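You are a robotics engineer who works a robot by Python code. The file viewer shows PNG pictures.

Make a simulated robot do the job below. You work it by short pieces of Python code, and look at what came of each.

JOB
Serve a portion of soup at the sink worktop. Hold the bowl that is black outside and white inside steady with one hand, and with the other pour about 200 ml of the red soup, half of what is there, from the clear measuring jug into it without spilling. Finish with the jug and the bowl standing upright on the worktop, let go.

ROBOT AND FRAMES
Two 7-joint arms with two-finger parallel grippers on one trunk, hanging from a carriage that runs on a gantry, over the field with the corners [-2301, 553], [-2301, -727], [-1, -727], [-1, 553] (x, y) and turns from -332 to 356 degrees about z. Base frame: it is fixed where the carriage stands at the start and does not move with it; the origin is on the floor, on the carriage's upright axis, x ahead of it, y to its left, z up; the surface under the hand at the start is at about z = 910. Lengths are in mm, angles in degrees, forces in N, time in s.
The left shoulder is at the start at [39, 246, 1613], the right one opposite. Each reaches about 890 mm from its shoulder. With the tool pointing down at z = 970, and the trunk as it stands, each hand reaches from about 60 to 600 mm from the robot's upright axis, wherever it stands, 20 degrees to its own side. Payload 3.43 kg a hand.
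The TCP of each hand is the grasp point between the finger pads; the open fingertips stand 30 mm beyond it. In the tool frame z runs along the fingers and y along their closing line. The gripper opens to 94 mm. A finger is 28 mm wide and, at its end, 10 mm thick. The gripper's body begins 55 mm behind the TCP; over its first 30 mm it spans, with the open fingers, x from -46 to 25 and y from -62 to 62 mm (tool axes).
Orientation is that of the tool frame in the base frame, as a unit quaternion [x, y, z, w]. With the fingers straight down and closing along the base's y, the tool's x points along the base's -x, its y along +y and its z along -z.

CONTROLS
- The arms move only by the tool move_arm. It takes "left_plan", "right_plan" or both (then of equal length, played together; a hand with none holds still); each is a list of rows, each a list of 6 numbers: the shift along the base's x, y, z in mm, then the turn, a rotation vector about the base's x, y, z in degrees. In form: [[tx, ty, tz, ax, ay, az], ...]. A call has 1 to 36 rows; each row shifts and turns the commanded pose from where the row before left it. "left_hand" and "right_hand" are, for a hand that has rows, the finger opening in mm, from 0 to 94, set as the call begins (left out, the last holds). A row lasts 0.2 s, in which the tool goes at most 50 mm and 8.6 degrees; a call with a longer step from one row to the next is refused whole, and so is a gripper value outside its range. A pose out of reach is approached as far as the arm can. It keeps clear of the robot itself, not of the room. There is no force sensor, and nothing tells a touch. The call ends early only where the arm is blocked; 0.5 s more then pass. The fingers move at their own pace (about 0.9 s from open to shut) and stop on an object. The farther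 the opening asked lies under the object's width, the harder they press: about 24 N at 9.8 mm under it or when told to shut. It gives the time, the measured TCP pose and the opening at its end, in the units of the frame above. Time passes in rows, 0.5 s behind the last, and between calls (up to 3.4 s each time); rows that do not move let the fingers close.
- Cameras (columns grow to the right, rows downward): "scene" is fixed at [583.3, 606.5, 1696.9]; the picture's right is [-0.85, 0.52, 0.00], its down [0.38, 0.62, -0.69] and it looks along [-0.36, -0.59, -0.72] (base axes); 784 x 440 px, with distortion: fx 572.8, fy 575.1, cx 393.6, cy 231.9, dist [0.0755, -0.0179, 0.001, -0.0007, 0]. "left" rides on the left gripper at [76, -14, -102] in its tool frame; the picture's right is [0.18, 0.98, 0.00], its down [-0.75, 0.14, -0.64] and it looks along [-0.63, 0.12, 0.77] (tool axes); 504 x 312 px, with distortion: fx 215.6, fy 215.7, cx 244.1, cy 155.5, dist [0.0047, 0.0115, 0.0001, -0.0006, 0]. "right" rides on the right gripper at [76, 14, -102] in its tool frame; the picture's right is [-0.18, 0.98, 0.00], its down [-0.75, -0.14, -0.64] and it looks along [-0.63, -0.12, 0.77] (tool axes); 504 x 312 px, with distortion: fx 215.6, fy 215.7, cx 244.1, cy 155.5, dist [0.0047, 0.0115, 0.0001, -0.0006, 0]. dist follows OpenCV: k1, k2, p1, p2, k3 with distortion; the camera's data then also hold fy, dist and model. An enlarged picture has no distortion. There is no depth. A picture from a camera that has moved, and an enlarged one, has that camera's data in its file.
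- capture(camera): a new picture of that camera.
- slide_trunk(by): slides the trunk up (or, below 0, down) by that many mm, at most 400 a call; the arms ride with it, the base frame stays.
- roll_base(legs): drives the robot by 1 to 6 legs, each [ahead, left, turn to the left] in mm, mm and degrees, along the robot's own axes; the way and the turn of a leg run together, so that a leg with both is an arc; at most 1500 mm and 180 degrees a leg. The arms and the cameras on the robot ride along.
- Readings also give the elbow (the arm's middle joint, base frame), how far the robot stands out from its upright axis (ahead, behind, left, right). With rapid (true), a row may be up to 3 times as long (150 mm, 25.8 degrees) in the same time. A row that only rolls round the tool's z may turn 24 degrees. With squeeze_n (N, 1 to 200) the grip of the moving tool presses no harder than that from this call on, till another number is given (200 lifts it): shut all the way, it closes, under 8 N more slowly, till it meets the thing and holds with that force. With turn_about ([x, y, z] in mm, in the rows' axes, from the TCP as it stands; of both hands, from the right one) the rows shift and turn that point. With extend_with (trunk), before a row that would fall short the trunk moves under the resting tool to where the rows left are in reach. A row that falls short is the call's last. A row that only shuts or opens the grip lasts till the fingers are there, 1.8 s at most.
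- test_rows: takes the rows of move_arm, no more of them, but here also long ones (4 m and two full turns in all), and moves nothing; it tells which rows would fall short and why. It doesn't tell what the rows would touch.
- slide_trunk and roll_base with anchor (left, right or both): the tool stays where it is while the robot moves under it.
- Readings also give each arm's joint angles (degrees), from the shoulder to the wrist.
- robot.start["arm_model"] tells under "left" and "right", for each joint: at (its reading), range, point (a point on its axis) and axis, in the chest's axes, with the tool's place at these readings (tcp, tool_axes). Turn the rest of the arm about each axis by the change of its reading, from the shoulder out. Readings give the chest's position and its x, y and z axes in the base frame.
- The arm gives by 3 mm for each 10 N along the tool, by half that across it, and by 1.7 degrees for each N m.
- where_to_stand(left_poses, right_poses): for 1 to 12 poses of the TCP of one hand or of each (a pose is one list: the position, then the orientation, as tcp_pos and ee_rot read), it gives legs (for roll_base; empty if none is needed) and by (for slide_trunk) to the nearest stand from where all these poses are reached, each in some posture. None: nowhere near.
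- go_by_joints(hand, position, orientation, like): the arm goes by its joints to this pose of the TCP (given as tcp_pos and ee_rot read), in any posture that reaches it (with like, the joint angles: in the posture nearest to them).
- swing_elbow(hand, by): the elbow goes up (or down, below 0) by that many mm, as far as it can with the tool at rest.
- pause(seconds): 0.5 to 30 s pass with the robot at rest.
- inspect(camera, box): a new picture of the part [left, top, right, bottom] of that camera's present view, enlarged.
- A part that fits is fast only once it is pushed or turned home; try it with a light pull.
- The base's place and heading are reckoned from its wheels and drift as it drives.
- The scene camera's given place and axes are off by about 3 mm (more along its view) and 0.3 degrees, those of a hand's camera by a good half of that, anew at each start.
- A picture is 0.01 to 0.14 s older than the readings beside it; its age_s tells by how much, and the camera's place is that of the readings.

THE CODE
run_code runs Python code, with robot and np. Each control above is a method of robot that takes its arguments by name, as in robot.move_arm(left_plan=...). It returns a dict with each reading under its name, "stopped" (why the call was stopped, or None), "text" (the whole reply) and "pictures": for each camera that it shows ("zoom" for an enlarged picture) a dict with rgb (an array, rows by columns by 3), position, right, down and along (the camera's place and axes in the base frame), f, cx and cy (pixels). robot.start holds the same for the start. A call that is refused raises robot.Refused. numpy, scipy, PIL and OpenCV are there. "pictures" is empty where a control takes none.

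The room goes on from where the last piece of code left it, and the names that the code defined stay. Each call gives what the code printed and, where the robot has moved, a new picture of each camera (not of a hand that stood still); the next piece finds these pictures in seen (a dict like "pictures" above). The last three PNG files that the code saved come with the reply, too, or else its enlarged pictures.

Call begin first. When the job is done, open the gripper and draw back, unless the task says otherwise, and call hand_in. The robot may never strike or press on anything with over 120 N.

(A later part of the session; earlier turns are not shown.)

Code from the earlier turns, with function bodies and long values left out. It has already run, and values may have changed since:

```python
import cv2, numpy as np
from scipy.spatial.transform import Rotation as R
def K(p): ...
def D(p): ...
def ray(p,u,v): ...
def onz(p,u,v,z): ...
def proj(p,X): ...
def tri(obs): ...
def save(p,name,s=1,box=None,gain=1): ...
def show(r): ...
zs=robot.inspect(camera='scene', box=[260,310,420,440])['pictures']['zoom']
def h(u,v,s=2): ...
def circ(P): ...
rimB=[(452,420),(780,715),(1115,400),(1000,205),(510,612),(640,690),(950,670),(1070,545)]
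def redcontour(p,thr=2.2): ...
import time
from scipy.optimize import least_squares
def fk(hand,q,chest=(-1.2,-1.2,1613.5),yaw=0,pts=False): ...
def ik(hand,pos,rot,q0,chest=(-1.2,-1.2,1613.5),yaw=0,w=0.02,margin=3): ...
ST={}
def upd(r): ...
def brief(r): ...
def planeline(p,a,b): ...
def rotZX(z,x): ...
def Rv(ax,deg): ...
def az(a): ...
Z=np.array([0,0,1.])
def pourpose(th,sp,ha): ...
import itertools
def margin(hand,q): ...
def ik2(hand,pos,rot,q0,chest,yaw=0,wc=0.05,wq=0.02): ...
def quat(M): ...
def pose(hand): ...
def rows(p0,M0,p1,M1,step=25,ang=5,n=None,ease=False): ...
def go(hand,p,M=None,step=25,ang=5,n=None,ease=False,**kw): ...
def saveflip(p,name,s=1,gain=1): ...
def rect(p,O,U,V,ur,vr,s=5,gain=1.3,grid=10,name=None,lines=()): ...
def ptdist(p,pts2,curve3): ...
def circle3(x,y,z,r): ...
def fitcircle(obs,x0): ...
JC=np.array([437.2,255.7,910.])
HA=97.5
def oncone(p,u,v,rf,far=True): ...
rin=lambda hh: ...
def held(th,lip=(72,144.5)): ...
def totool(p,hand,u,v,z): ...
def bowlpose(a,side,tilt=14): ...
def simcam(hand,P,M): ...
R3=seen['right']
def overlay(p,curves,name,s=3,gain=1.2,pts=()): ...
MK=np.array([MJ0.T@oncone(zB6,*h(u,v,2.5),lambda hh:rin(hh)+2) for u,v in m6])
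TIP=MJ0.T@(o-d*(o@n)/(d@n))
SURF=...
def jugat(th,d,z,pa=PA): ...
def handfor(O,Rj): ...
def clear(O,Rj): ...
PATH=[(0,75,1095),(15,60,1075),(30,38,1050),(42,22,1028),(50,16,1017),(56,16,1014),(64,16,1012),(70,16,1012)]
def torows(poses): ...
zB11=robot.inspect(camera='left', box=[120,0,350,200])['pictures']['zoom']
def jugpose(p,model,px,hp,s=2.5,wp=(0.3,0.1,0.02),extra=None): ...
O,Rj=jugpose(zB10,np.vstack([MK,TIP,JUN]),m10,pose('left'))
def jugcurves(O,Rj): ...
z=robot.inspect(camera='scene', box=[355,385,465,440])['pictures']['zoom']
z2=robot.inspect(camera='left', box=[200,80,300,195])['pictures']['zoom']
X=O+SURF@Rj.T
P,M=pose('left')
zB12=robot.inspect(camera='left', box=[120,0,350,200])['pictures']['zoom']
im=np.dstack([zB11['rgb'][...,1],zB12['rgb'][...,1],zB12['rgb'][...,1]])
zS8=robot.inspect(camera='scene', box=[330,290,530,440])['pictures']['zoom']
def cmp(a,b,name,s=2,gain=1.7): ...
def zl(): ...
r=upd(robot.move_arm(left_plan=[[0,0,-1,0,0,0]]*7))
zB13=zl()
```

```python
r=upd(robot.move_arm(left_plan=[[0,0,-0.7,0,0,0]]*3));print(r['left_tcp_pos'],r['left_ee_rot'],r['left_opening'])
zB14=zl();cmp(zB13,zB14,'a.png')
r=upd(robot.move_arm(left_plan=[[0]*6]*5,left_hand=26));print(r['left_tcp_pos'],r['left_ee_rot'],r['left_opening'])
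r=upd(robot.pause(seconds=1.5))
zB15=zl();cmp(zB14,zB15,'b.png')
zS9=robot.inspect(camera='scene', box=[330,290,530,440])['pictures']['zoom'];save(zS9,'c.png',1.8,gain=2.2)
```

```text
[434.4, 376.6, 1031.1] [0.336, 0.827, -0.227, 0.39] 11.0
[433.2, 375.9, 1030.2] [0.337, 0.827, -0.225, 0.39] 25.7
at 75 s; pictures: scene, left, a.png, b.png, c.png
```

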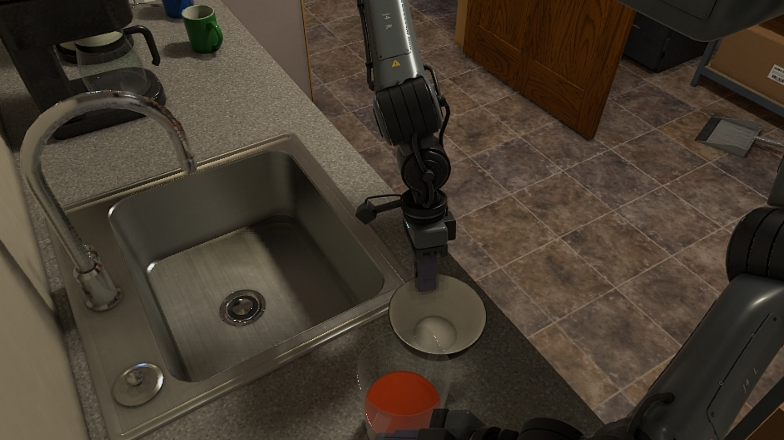

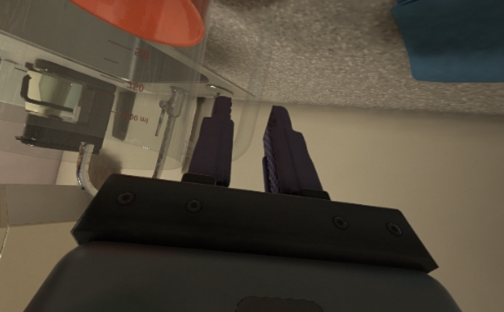

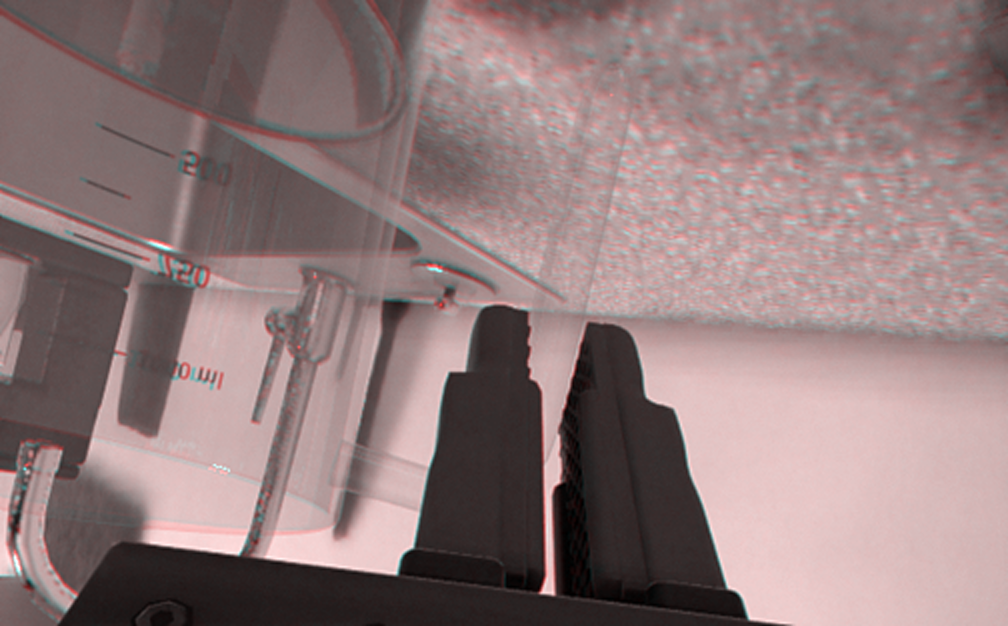

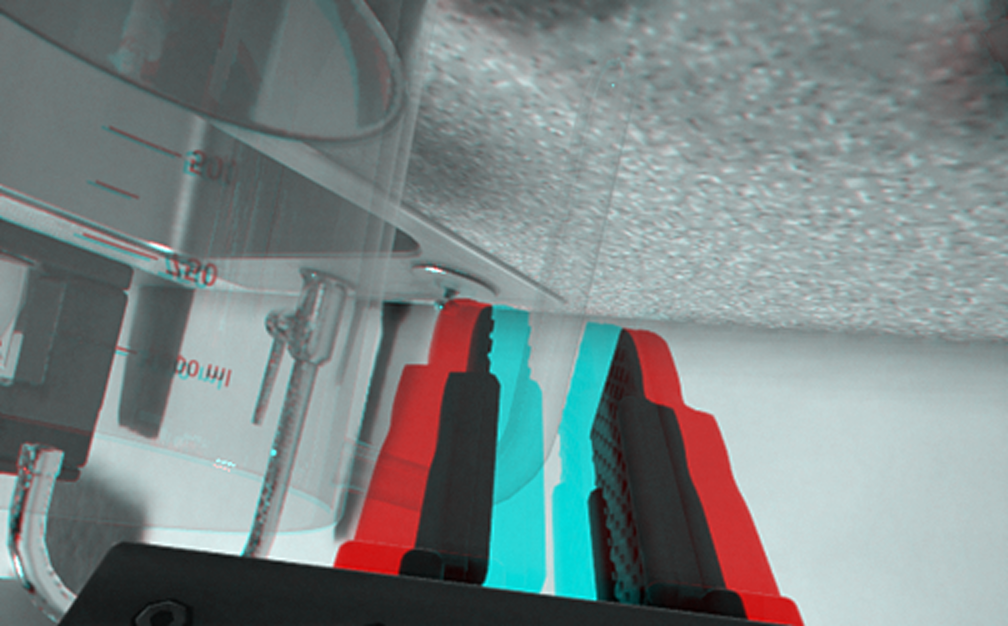

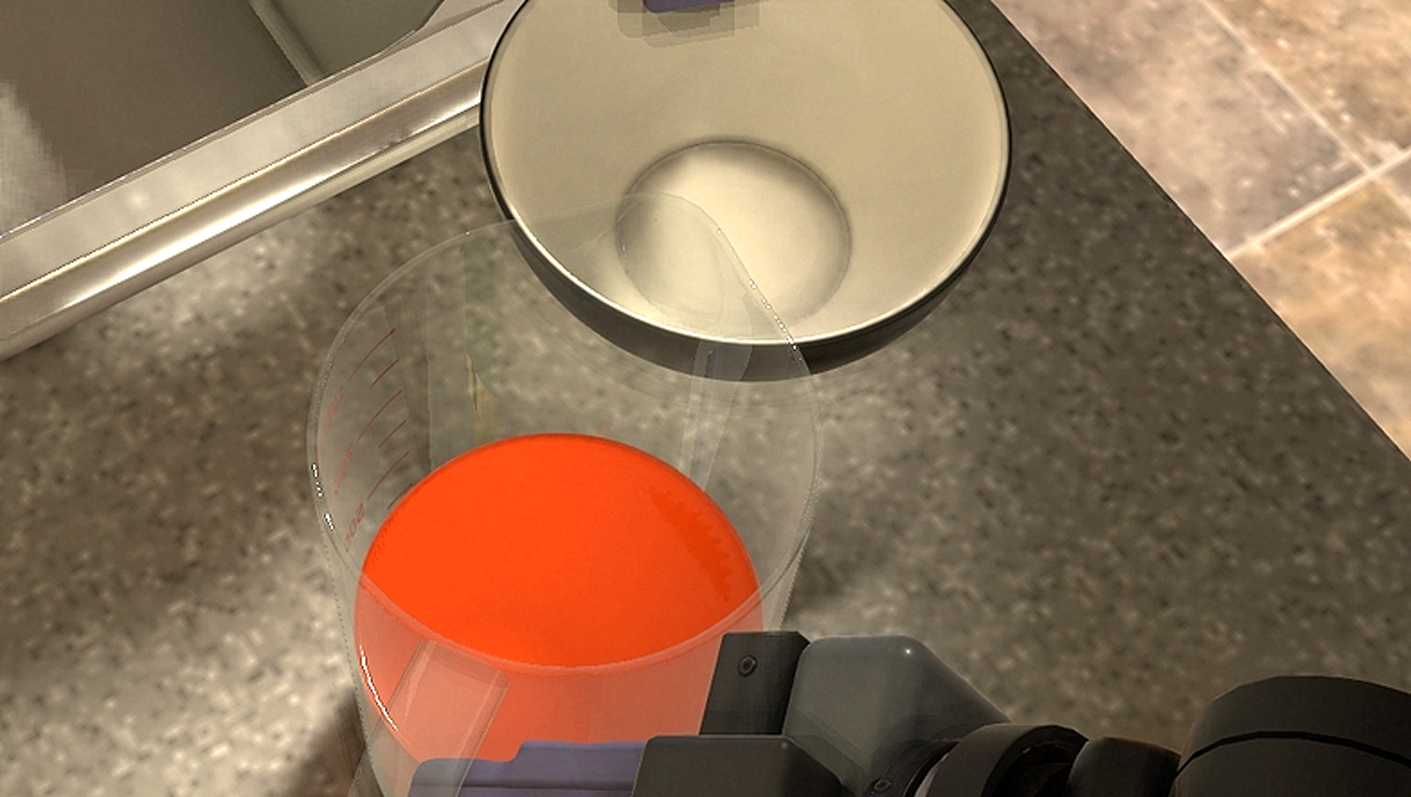

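```python
def totoolx(p,hp,u,v,x):
    P,M=hp;o=M.T@(p['position']-P);d=M.T@ray(p,u,v);return o+d*(x-o[0])/d[0]
hp_z2=(np.array([433.5,376.3,1083.0]),R.from_quat([0.336,0.826,-0.226,0.391]).as_matrix())
for nm,uv in dict(tipL=(577,133),railL0=(583,283),railL1=(606,312),railLb=(610,700),tipR=(716,160),railR0=(727,305),railR1=(692,322),stepL=(405,266),stepL0=(443,265)).items():
    print(nm,totoolx(z2,hp_z2,*h(*uv,2.5),14).round(1))
P,M=pose('left')
r=go('left',P-M[:,2]*60,M,n=10,ease=True)
B16=robot.capture(camera='left')['pictures']['left']
zB16=robot.inspect(camera='left', box=[60,0,330,190])['pictures']['zoom'];save(zB16,'a.png',2.5,gain=1.8)
zS10=robot.inspect(camera='scene', box=[330,320,480,440])['pictures']['zoom'];save(zS10,'b.png',2,gain=2.2)
```

```text
tipL [14.  -4.7 31.1]
railL0 [14.  -4.   3.6]
railL1 [14.  -2.1 -0.3]
railLb [ 14.   -2.2 -42.4]
tipR [14.   9.  30.5]
railR0 [14.   8.2  3.8]
railR1 [14.   5.   0.3]
stepL [ 14.  -18.4   1.7]
stepL0 [ 14.  -15.5   2.8]
left at [ 403.9  412.9 1066.2] err [ 0.3 -1.1  0.2] [0. 0. 0.] open 25.7 q [35.3, 33.0, -8.6, 55.2, -70.1, -7.7, 22.4] elbow [-3.8, 515.2, 1239.0] stopped None t 77.5
at 77 s; pictures: scene, left, a.png, b.png
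```

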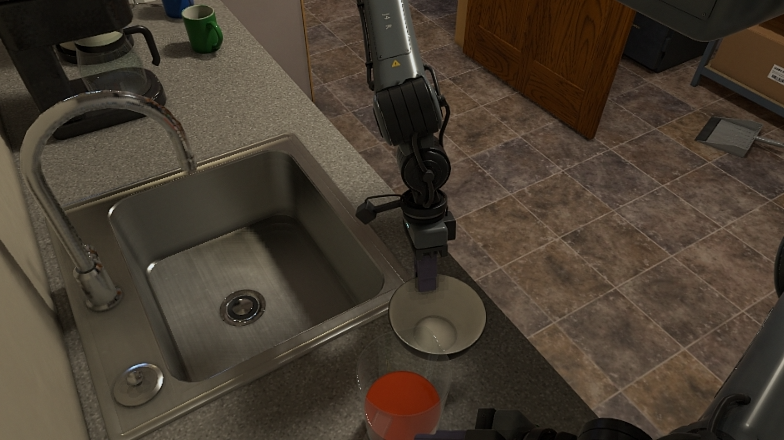

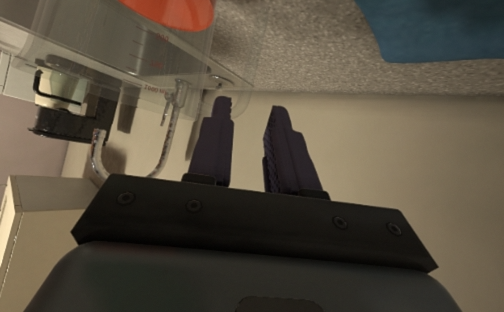

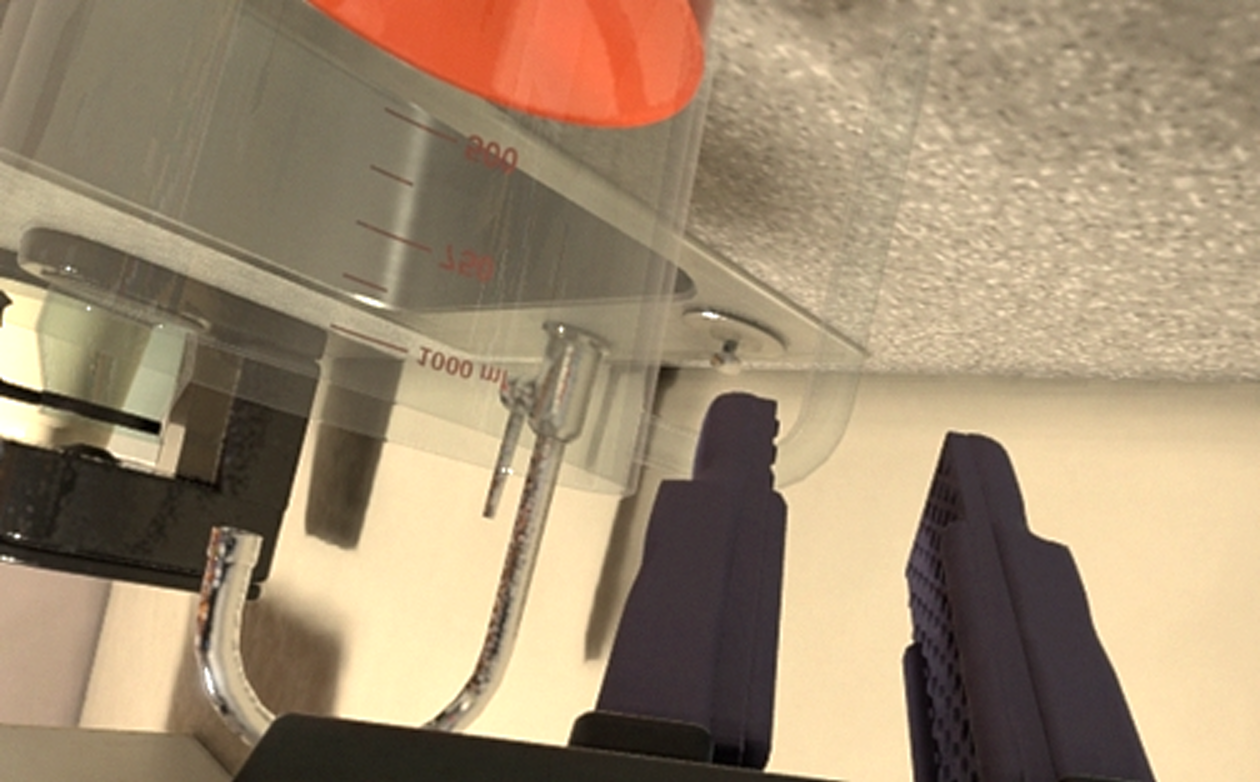

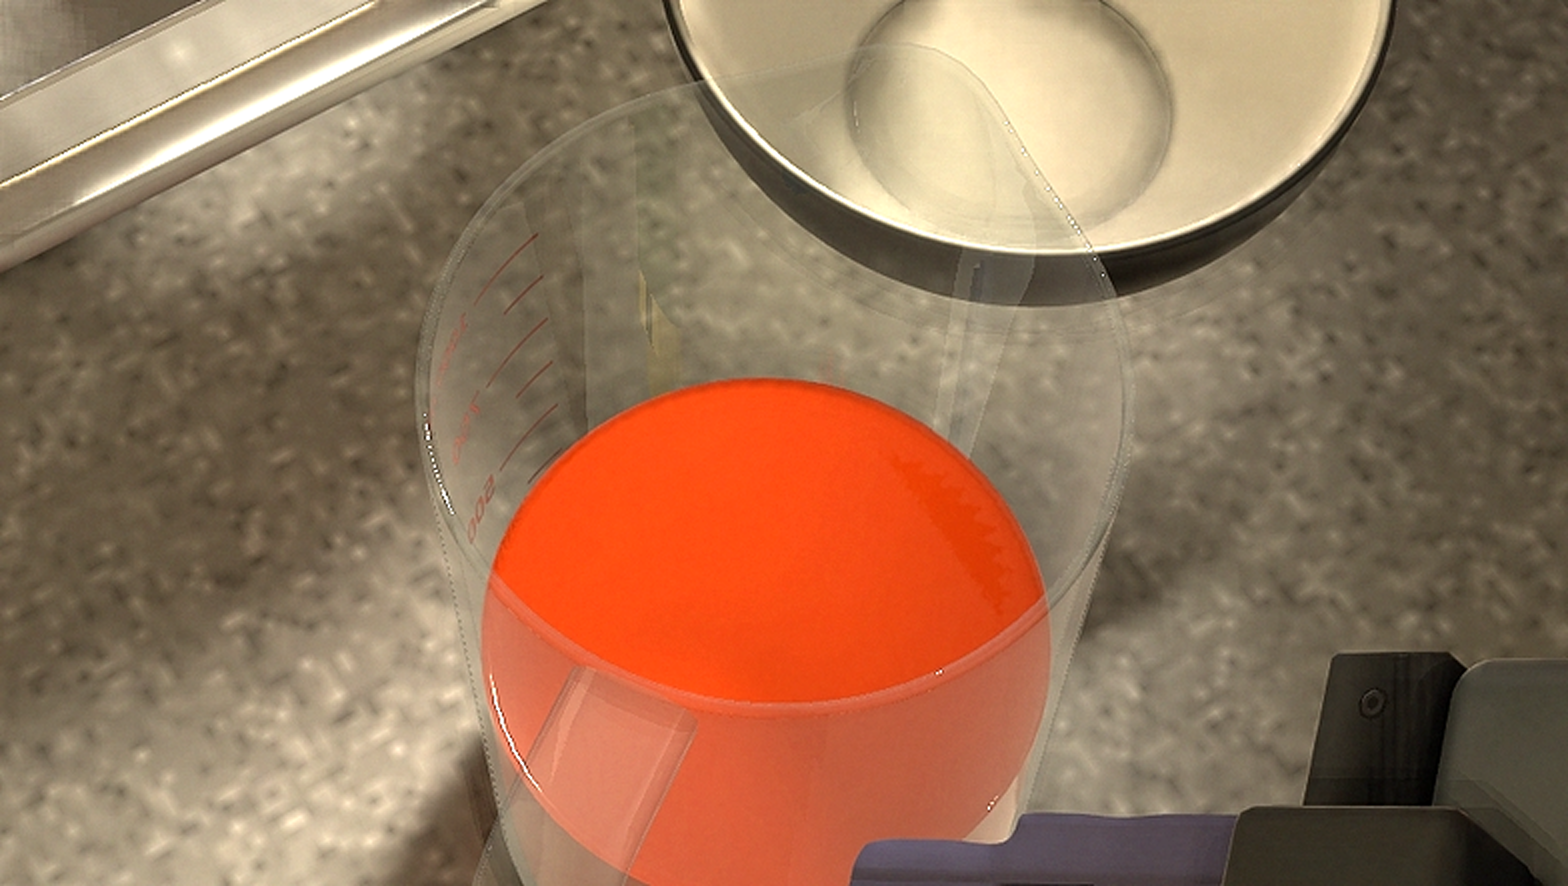

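```python
def Rz(a): return np.c_[-az(a),np.cross(Z,-az(a)),Z]
def fitupright(obs,circs=(),x0=(380,303,28,0)):
    def f(x):
        O=np.array([x[0],x[1],910+x[3]]);Rj=Rz(x[2]);e=[]
        for p,s,model,px in obs: e.append((proj(p,O+model@Rj.T)-np.array([h(u,v,s) for u,v in px])).ravel())
        for p,s,hh,rr,px in circs: e.append(ptdist(p,np.array([h(u,v,s) for u,v in px]),circle3(O[0],O[1],O[2]+hh,rr)))
        return np.r_[np.concatenate(e),x[3]*0.5]
    s=least_squares(f,x0,diff_step=1e-5);print(s.x.round(1),np.std(s.fun).round(2));return s.x
m16=[(386,109),(456,141),(371,166),(413,184),(357,222),(430,251),(343,274),(386,289),(330,326),(407,351),(503,381),(922,15)]
x=fitupright([(zB16,2.5,np.vstack([MK,TIP]),m16)],[(zB16,2.5,55,51.3,[(310,0),(400,58),(500,105),(620,128),(690,98),(705,55)])])
# scene camera, with its offset taken from the jug's first place
ra=[onz(zs,*h(*p),1054.5) for p in rimB];off=np.r_[JC[:2]-az(HA)[:2]*2-circ(ra)[0],0];print('scene offset',off)
rb=[(415,380),(445,255),(540,148),(430,490),(490,590),(620,685),(790,716),(950,683),(1070,590),(1134,410)]
c=circ([onz(zS10,*h(*p),1054.5)+off for p in rb]);print(c)
for nm,uv,zz in (('spout',(920,46),1054.5),('j1',(582,668),1046),('j2',(695,712),1046)):
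    X=onz(zS10,*h(*uv),zz)+off;d=X[:2]-c[0];print(nm,X.round(1),np.degrees(np.arctan2(d[1],d[0])).round(1),np.hypot(*d).round(1))
J2=np.array([x[0],x[1],910.]);HA2=x[2]
overlay(zB16,jugcurves(J2,Rz(HA2)),'a.png',2.5,gain=1.8)
```

```text
[371.7 305.4  32.9   1.3] 1.28
scene offset [-6.93894762  1.81711028  0.        ]
(array([369.8, 297. ]), np.float64(60.5), np.float64(0.31))
spout [ 312.4  254.5 1054.5] -143.5 71.5
j1 [ 421.7  321.1 1046. ] 24.9 57.3
j2 [ 410.2  337.1 1046. ] 44.8 56.9
at 77 s; pictures: a.png
```

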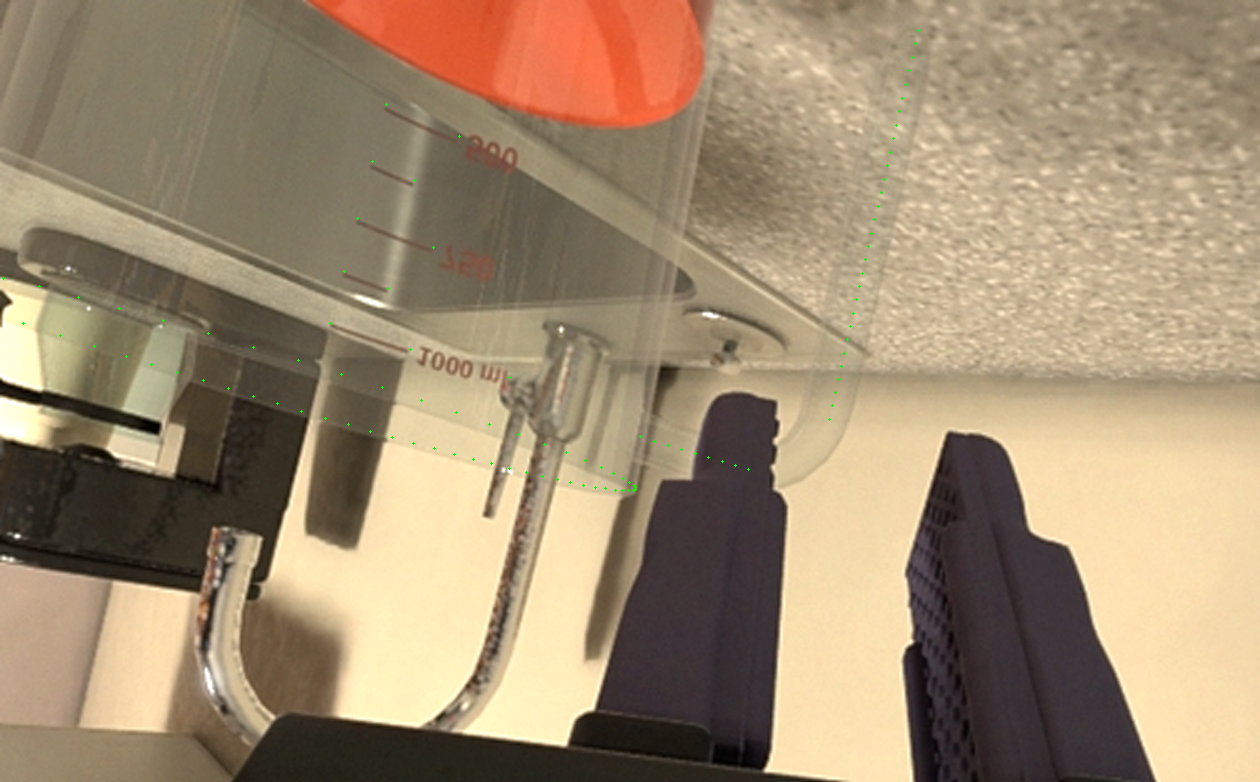

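```python
J2=np.array([370.5,301,910.]);HA2=35
def grip(Jc,ha,pitch=10,zh=-9,hh=101,cam=-1,r0=94.5):
    M=Rv(az(ha-90),-1.7)@rotZX(az(ha-90)*np.cos(np.radians(pitch))-Z*np.sin(np.radians(pitch)),Z*cam)
    return Jc+az(ha)*r0+Z*hh-M[:,2]*zh,M
t0=time.time();res=[]
Pr,Mr=pose('right')
for cx,cy,cz,yaw in itertools.product((-235,-160),(90,170,250),(1340,1420),(0,-20)):
    ch=(cx,cy,cz)
    qr,er=ik2('right',Pr,Mr,np.array(ST['right_joint angles']),ch,yaw)
    for pa in (45,65):
        Pg2,Mg2=grip(J2,HA2);JinH=(Mg2.T@(J2-Pg2),Mg2.T@Rz(HA2))
        q=np.array(ST['left_joint angles']);out=[]
        for P_,M_ in [(Pg2,Mg2)]+[handfor(*jugat(*w,pa=pa)) for w in (PATH[0],PATH[2],PATH[4],PATH[7])]:
            q,e=ik2('left',P_,M_,q,ch,yaw);out.append((q.copy(),e,fk('left',q,ch,yaw,pts=True)[2][3]))
        res.append((min(margin('left',o[0]) for o in out),max(o[1] for o in out),ch,yaw,pa,round(margin('right',qr)),round(er),out))
for m_,e,ch,yaw,pa,mr,er,out in sorted(res,key=lambda a:-a[0]+a[1])[:22]:
    print(round(m_),round(e),ch,yaw,pa,'R',mr,er,out[0][0].round(),out[-1][0].round(),'elbow',out[0][2].round(),out[-1][2].round())
print(time.time()-t0)
```

```text
37 0 (-235, 250, 1420) 0 45 R 32 0 [ 40.  14. -26.  39. -46.  20.   9.] [ 13.  22. -35. 106.  -4. -17. -42.] elbow [  39.  564. 1183.] [ -97.  609. 1114.]
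33 0 (-235, 170, 1420) 0 45 R 31 0 [ 43.  22. -35.  35. -46.  32.  14.] [ 15.  38. -37. 109.  -2. -10. -29.] elbow [  45.  525. 1205.] [-101.  610. 1157.]
30 0 (-235, 250, 1420) 0 65 R 32 0 [ 40.  14. -26.  39. -46.  20.   9.] [  4.  16. -40. 114.  26. -25. -62.] elbow [  39.  564. 1183.] [-148.  570. 1091.]
30 0 (-235, 250, 1340) 0 45 R 27 0 [ 35.  16. -19.  60. -49.   7.  18.] [ 18.  23. -32. 114. -10. -28. -36.] elbow [  19.  583. 1090.] [ -72.  611. 1044.]
27 0 (-235, 90, 1420) 0 45 R 30 0 [ 50.  28. -54.  29. -35.  50.  27.] [ 17.  53. -41. 109.   3.  -2. -18.] elbow [  53.  475. 1233.] [-109.  594. 1215.]
27 0 (-235, 170, 1340) 0 45 R 28 0 [ 38.  25. -21.  56. -52.  17.  20.] [ 14.  33. -23. 117. -17. -20. -27.] elbow [  18.  549. 1111.] [ -95.  589. 1064.]
26 0 (-235, 90, 1340) 0 45 R 24 0 [ 43.  31. -24.  46. -58.  26.  16.] [ 10.  42. -15. 116. -20. -11. -20.] elbow [  28.  498. 1141.] [-122.  558. 1093.]
26 0 (-235, 170, 1420) 0 65 R 31 0 [ 43.  22. -35.  35. -46.  32.  14.] [ -3.  23. -27. 118.  13. -23. -54.] elbow [  45.  525. 1205.] [-181.  533. 1101.]
25 0 (-160, 250, 1420) 0 45 R 30 0 [ 21.  17. -15.  67. -47.   9.  11.] [ -3.  18. -28. 119.  -7. -19. -52.] elbow [  25.  585. 1125.] [-107.  588. 1093.]
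25 0 (-235, 90, 1420) 0 65 R 30 0 [ 50.  28. -54.  29. -35.  50.  27.] [ -4.  39. -24. 119.  12. -19. -38.] elbow [  53.  475. 1233.] [-185.  538. 1146.]
23 0 (-160, 90, 1420) 0 45 R 29 0 [ 26.  33. -19.  56. -53.  28.  13.] [-11.  35.  -7. 121. -19.  -4. -34.] elbow [  36.  510. 1172.] [-144.  530. 1141.]
23 0 (-235, 90, 1420) -20 45 R 8 0 [ 11.  44.   1.  56. -50.  34.  16.] [-27.  29.  21. 121. -21.  -1. -32.] elbow [  38.  502. 1185.] [-152.  509. 1149.]
23 0 (-235, 250, 1420) -20 45 R 30 0 [ 11.  26.   4.  69. -47.  12.  14.] [-12.  19.  -3. 121.  -9. -18. -48.] elbow [  24.  580. 1130.] [-112.  583. 1100.]
23 0 (-160, 170, 1420) 0 45 R 30 0 [ 22.  25. -17.  64. -50.  18.  14.] [ -7.  28. -18. 121. -14. -13. -42.] elbow [  26.  553. 1145.] [-125.  565. 1114.]
22 0 (-235, 250, 1340) 0 65 R 27 0 [ 35.  16. -19.  60. -49.   7.  18.] [ 10.  16. -41. 122.  28. -38. -65.] elbow [  19.  583. 1090.] [-114.  571. 1018.]
22 0 (-235, 170, 1420) -20 45 R 21 0 [ 10.  35.   4.  64. -49.  22.  16.] [-20.  25.   8. 122. -16. -10. -39.] elbow [  27.  545. 1153.] [-132.  554. 1124.]
20 0 (-160, 250, 1420) 0 65 R 30 0 [ 21.  17. -15.  67. -47.   9.  11.] [ -9.  15. -41. 124.  29. -22. -72.] elbow [  25.  585. 1125.] [-148.  566. 1088.]
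17 0 (-235, 170, 1340) 0 65 R 28 0 [ 38.  25. -21.  56. -52.  17.  20.] [  2.  23. -25. 127.  10. -36. -52.] elbow [  18.  549. 1111.] [-153.  535. 1024.]
17 0 (-235, 250, 1420) -20 65 R 30 0 [ 11.  26.   4.  69. -47.  12.  14.] [-17.  16. -18. 127.  28. -21. -68.] elbow [  24.  580. 1130.] [-149.  569. 1097.]
17 0 (-160, 250, 1340) 0 45 R 22 0 [ 20.  20. -14.  82. -48.   2.  23.] [  4.  20. -28. 127. -10. -32. -44.] elbow [  20.  603. 1049.] [ -69.  600. 1020.]
16 0 (-235, 90, 1340) 0 65 R 24 0 [ 43.  31. -24.  46. -58.  26.  16.] [ -5.  22.  -4. 128. -12. -31. -41.] elbow [  28.  498. 1141.] [-189.  462. 1024.]
15 0 (-160, 170, 1420) 0 65 R 30 0 [ 22.  25. -17.  64. -50.  18.  14.] [-19.  16. -20. 129.   9. -20. -64.] elbow [  26.  553. 1145.] [-200.  498. 1100.]
17.389968156814575
at 77 s; pictures: none, as the robot has not moved
```

```python
save(R3,'a.png',3,gain=1.5)
print('rack foot',onz(R3,277,133,0), onz(R3,222,133,0))
r=upd(robot.move_arm(right_plan=[[0]*6]*4,right_hand=26));print(r['right_opening'])
Pr,Mr=pose('right')
r=go('right',Pr-Mr[:,2]*40,Mr,n=7,ease=True)
r=go('right',Pr-Mr[:,2]*40+np.array([0,-10,40]),Mr,n=4,ease=True)
P,M=pose('left')
r=go('left',P+np.array([-20,25,35]),M,n=5,ease=True)
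```

```text
rack foot [-455.81116299  502.91872651    0.        ] [-309.63467544  883.31377359    0.        ]
26.4
right at [ 225.9  122.8 1025.2] err [2.6 0.6 0.5] [0. 0. 0.] open 26.4 q [74.6, 12.9, -99.8, 86.1, -61.2, -14.1, -0.8] elbow [126.2, -202.1, 1359.0] stopped None t 80.6
right at [ 224.1  113.6 1065.3] err [0.8 1.4 0.6] [ 0.1 -0.   0. ] open 26.4 q [77.8, 15.6, -97.1, 91.6, -65.5, -12.8, 2.5] elbow [129.5, -218.5, 1377.9] stopped None t 81.7
left at [ 384.5  439.8 1103.1] err [0.5 1.8 1.9] [ 0.1 -0.   0. ] open 25.7 q [32.5, 37.1, -4.6, 63.2, -74.7, -7.3, 28.1] elbow [-21.9, 538.4, 1243.2] stopped None t 83.0
at 83 s; pictures: scene, right, left, a.png
```

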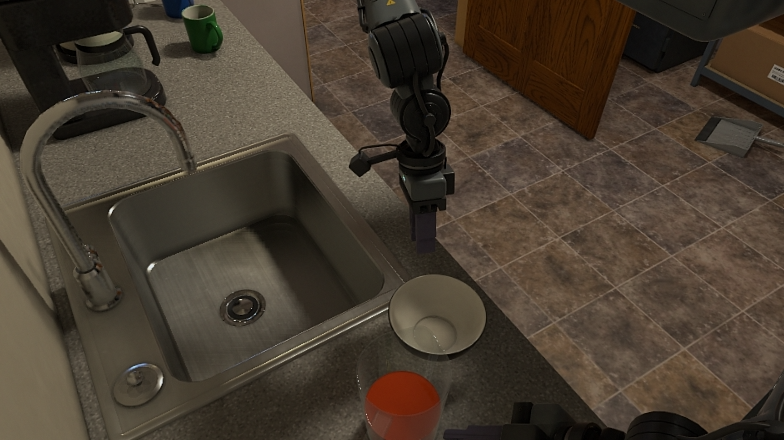

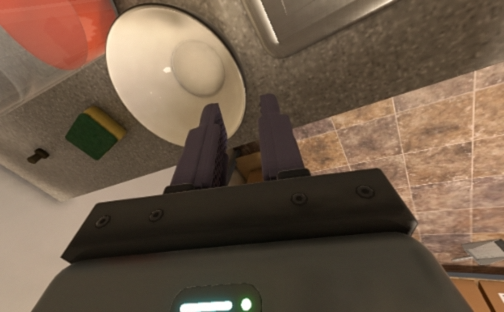

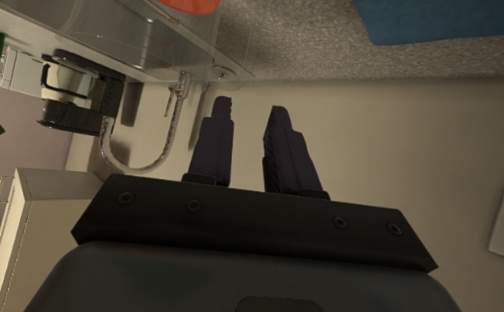

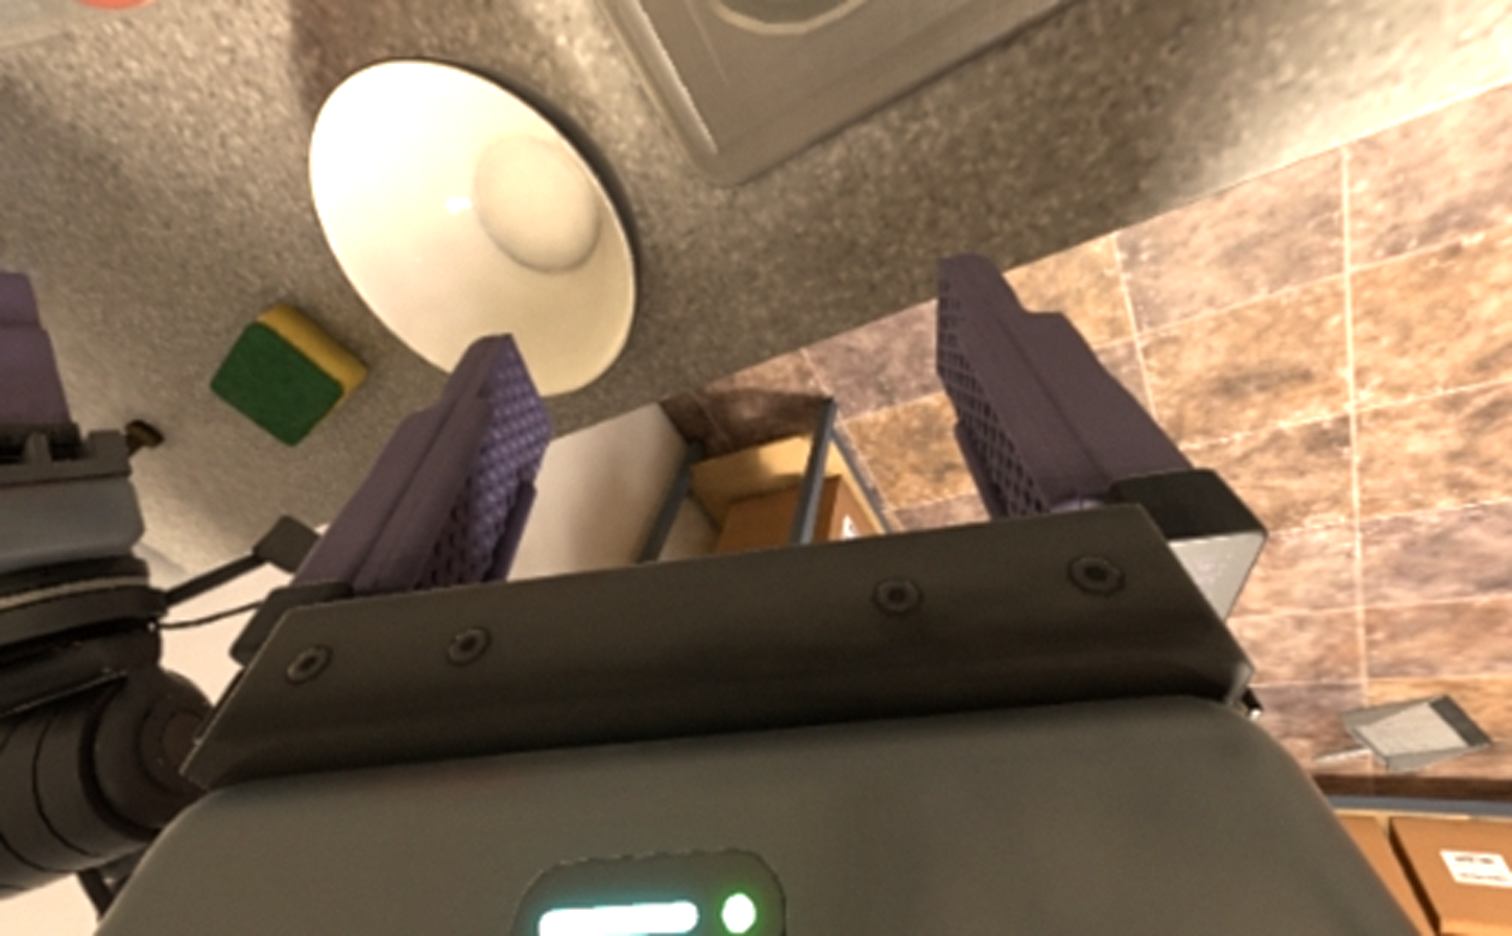

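```python
r=upd(robot.roll_base(legs=[[8,140,0]],anchor='both'));brief(r)
if r['stopped'] is None:
    r=upd(robot.slide_trunk(by=-35,anchor='both'));brief(r)
```

```text
stopped : None | time_s : 86.5 | left_tcp_pos : [384.0, 440.3, 1103.2] | left_ee_rot : [0.336, 0.827, -0.225, 0.39] | left_opening : 25.7 | left_joint angles : [26.1, 27.4, -8.3, 81.4, -67.3, -19.0, 39.0] | left_elbow : [-25.3, 627.2, 1196.2] | right_tcp_pos : [223.0, 113.2, 1065.9] | right_ee_rot : [0.977, -0.172, 0.021, -0.121] | right_opening : 26.4 | right_joint angles : [77.9, 38.0, -98.0, 105.1, -63.1, -11.7, -6.9] | right_elbow : [88.5, -203.5, 1393.6] | trunk travel left (down, up) : [-608.0, 173.0] | robot x, y, heading : [-229.1, 230.2, 0.2] | stands out : [648.0, 94.0, 469.0, 501.0] | chest position : [-226.9, 229.1, 1455.0] | 
stopped : None | time_s : 87.8 | left_tcp_pos : [384.3, 439.6, 1101.9] | left_ee_rot : [0.336, 0.827, -0.225, 0.39] | left_opening : 25.7 | left_joint angles : [28.2, 28.3, -7.4, 84.9, -71.1, -20.0, 44.4] | left_elbow : [-15.6, 631.5, 1169.2] | right_tcp_pos : [224.6, 112.9, 1067.3] | right_ee_rot : [0.977, -0.172, 0.021, -0.121] | right_opening : 26.4 | right_joint angles : [81.2, 38.9, -96.0, 108.1, -66.8, -9.3, -3.7] | right_elbow : [89.2, -209.7, 1375.0] | trunk travel left (down, up) : [-573.0, 208.0] | robot x, y, heading : [-229.0, 230.2, 0.2] | stands out : [648.0, 94.0, 474.0, 503.0] | chest position : [-228.0, 229.5, 1419.1] |
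at 88 s; pictures: scene
```

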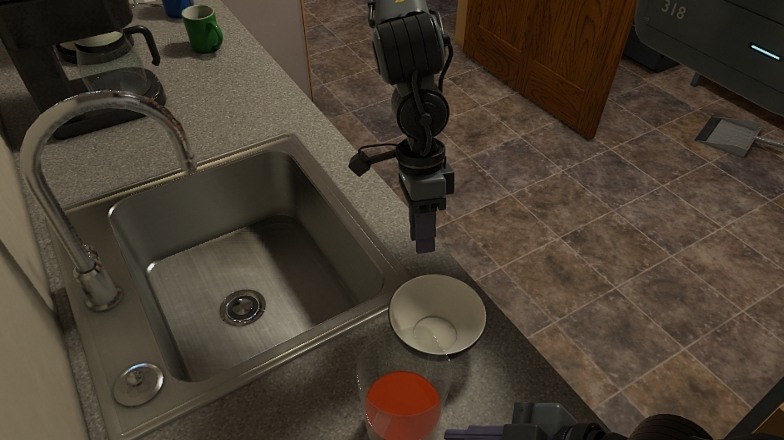

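```python
Pg2,Mg2=grip(J2,HA2);print(Pg2)
pre=Pg2-Mg2[:,2]*90+Z*25
p0,M0=pose('left')
print(robot.test_rows(left_plan=rows(p0,M0,pre,Mg2,n=1)+rows(pre,Mg2,Pg2,Mg2,n=1))['text'])
r=go('left',pre,Mg2,n=10,ease=True)
B17=robot.capture(camera='left')['pictures']['left']
zB17=robot.inspect(camera='left', box=[40,0,300,150])['pictures']['zoom'];save(zB17,'a.png',2.5,gain=1.8)
R7=robot.capture(camera='right')['pictures']['right'];save(R7,'b.png',3,gain=1.3)
```

```text
[ 452.9556522   347.91601472 1009.43785427]
every row is in reach
left at [ 400.6  421.5 1050.3] err [-1.9  0.7  0.2] [-0.   0.2 -0.1] open 25.7 q [24.1, 22.4, -6.0, 64.8, -59.4, 10.3, 12.3] elbow [-30.4, 603.9, 1146.6] stopped None t 90.8
at 91 s; pictures: scene, left, a.png, b.png
```

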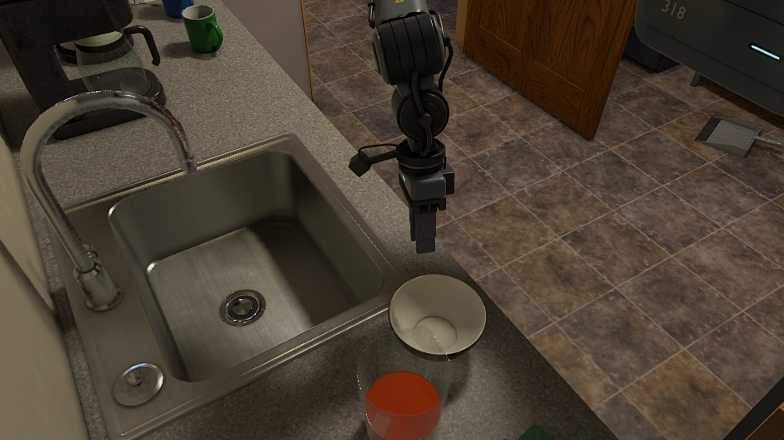

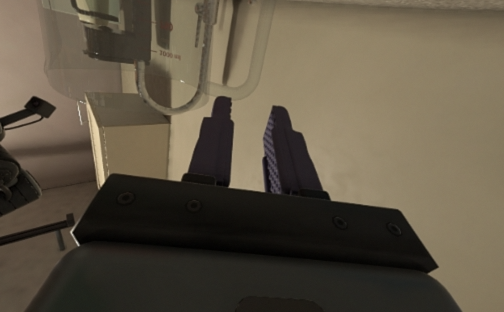

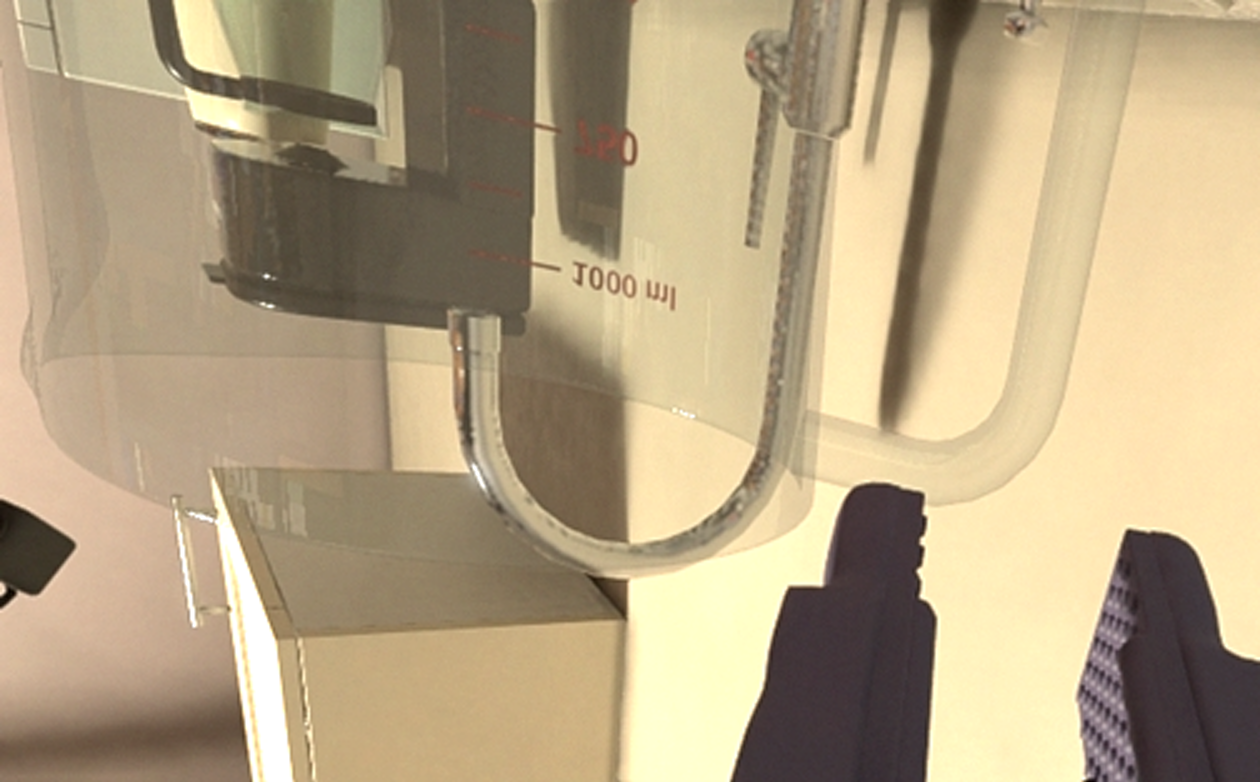

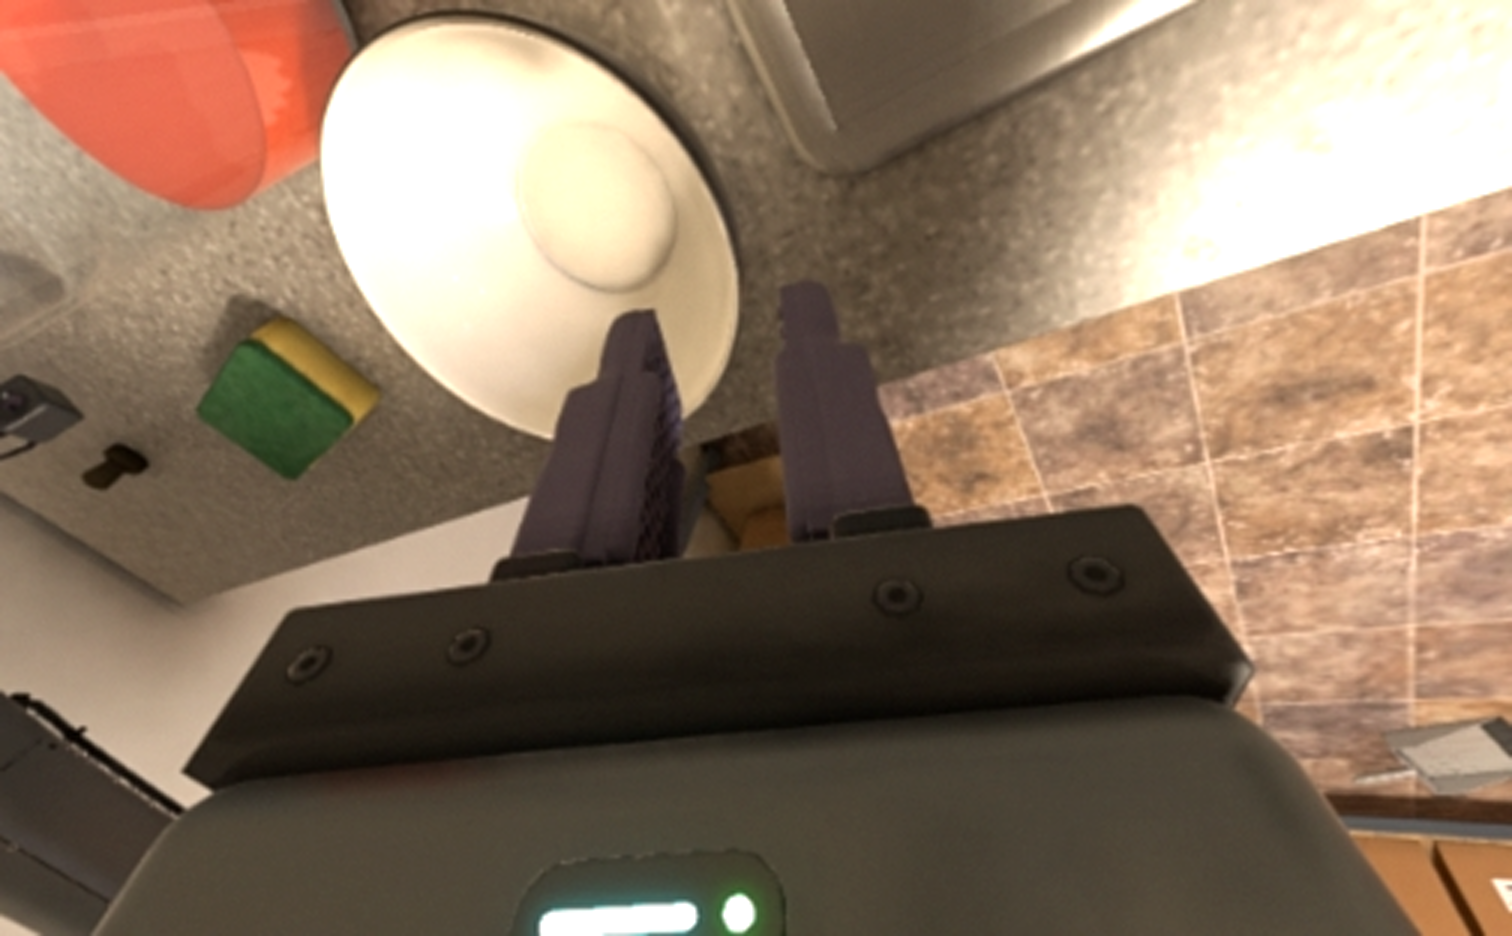

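```python
def fixL(p):
    p=dict(p);y=np.array(p['right'])*0.983+np.array(p['down'])*0.1406+np.array(p['along'])*0.1178
    p['position']=np.array(p['position'])-1.8*y;return p
r=go('left',Pg2-Mg2[:,2]*58-Z*4,Mg2,n=9,ease=True)
B18=robot.capture(camera='left')['pictures']['left']
zB18=robot.inspect(camera='left', box=[20,0,310,180])['pictures']['zoom']
m17=[(467,24),(519,40),(467,109),(557,130),(470,183),(519,194),(470,253),(560,269),(675,300)]
rim17=[(48,356),(200,353),(400,358),(600,390),(750,440),(812,495),(760,541),(80,464),(160,498)]
x=fitupright([(fixL(zB17),2.5,MK[2:],m17)],[(fixL(zB17),2.5,144.5,59.3,rim17[2:])],x0=(370,301,35,0))
overlay(fixL(zB18),jugcurves(np.array([x[0],x[1],910+x[3]]),Rz(x[2])),'a.png',2.5,gain=1.6)
overlay(fixL(zB17),jugcurves(np.array([x[0],x[1],910+x[3]]),Rz(x[2])),'b.png',2.5,gain=1.6)
```

```text
left at [ 420.5  395.6 1014.4] err [ 0.1  0.7 -1.1] [-0.1 -0.3  0.3] open 25.7 q [29.2, 19.0, -11.2, 52.7, -55.8, 13.8, 5.8] elbow [-0.6, 579.5, 1156.0] stopped None t 93.2
[374.2 299.3  31.   -0.8] 0.7
at 93 s; pictures: scene, left, a.png, b.png
```

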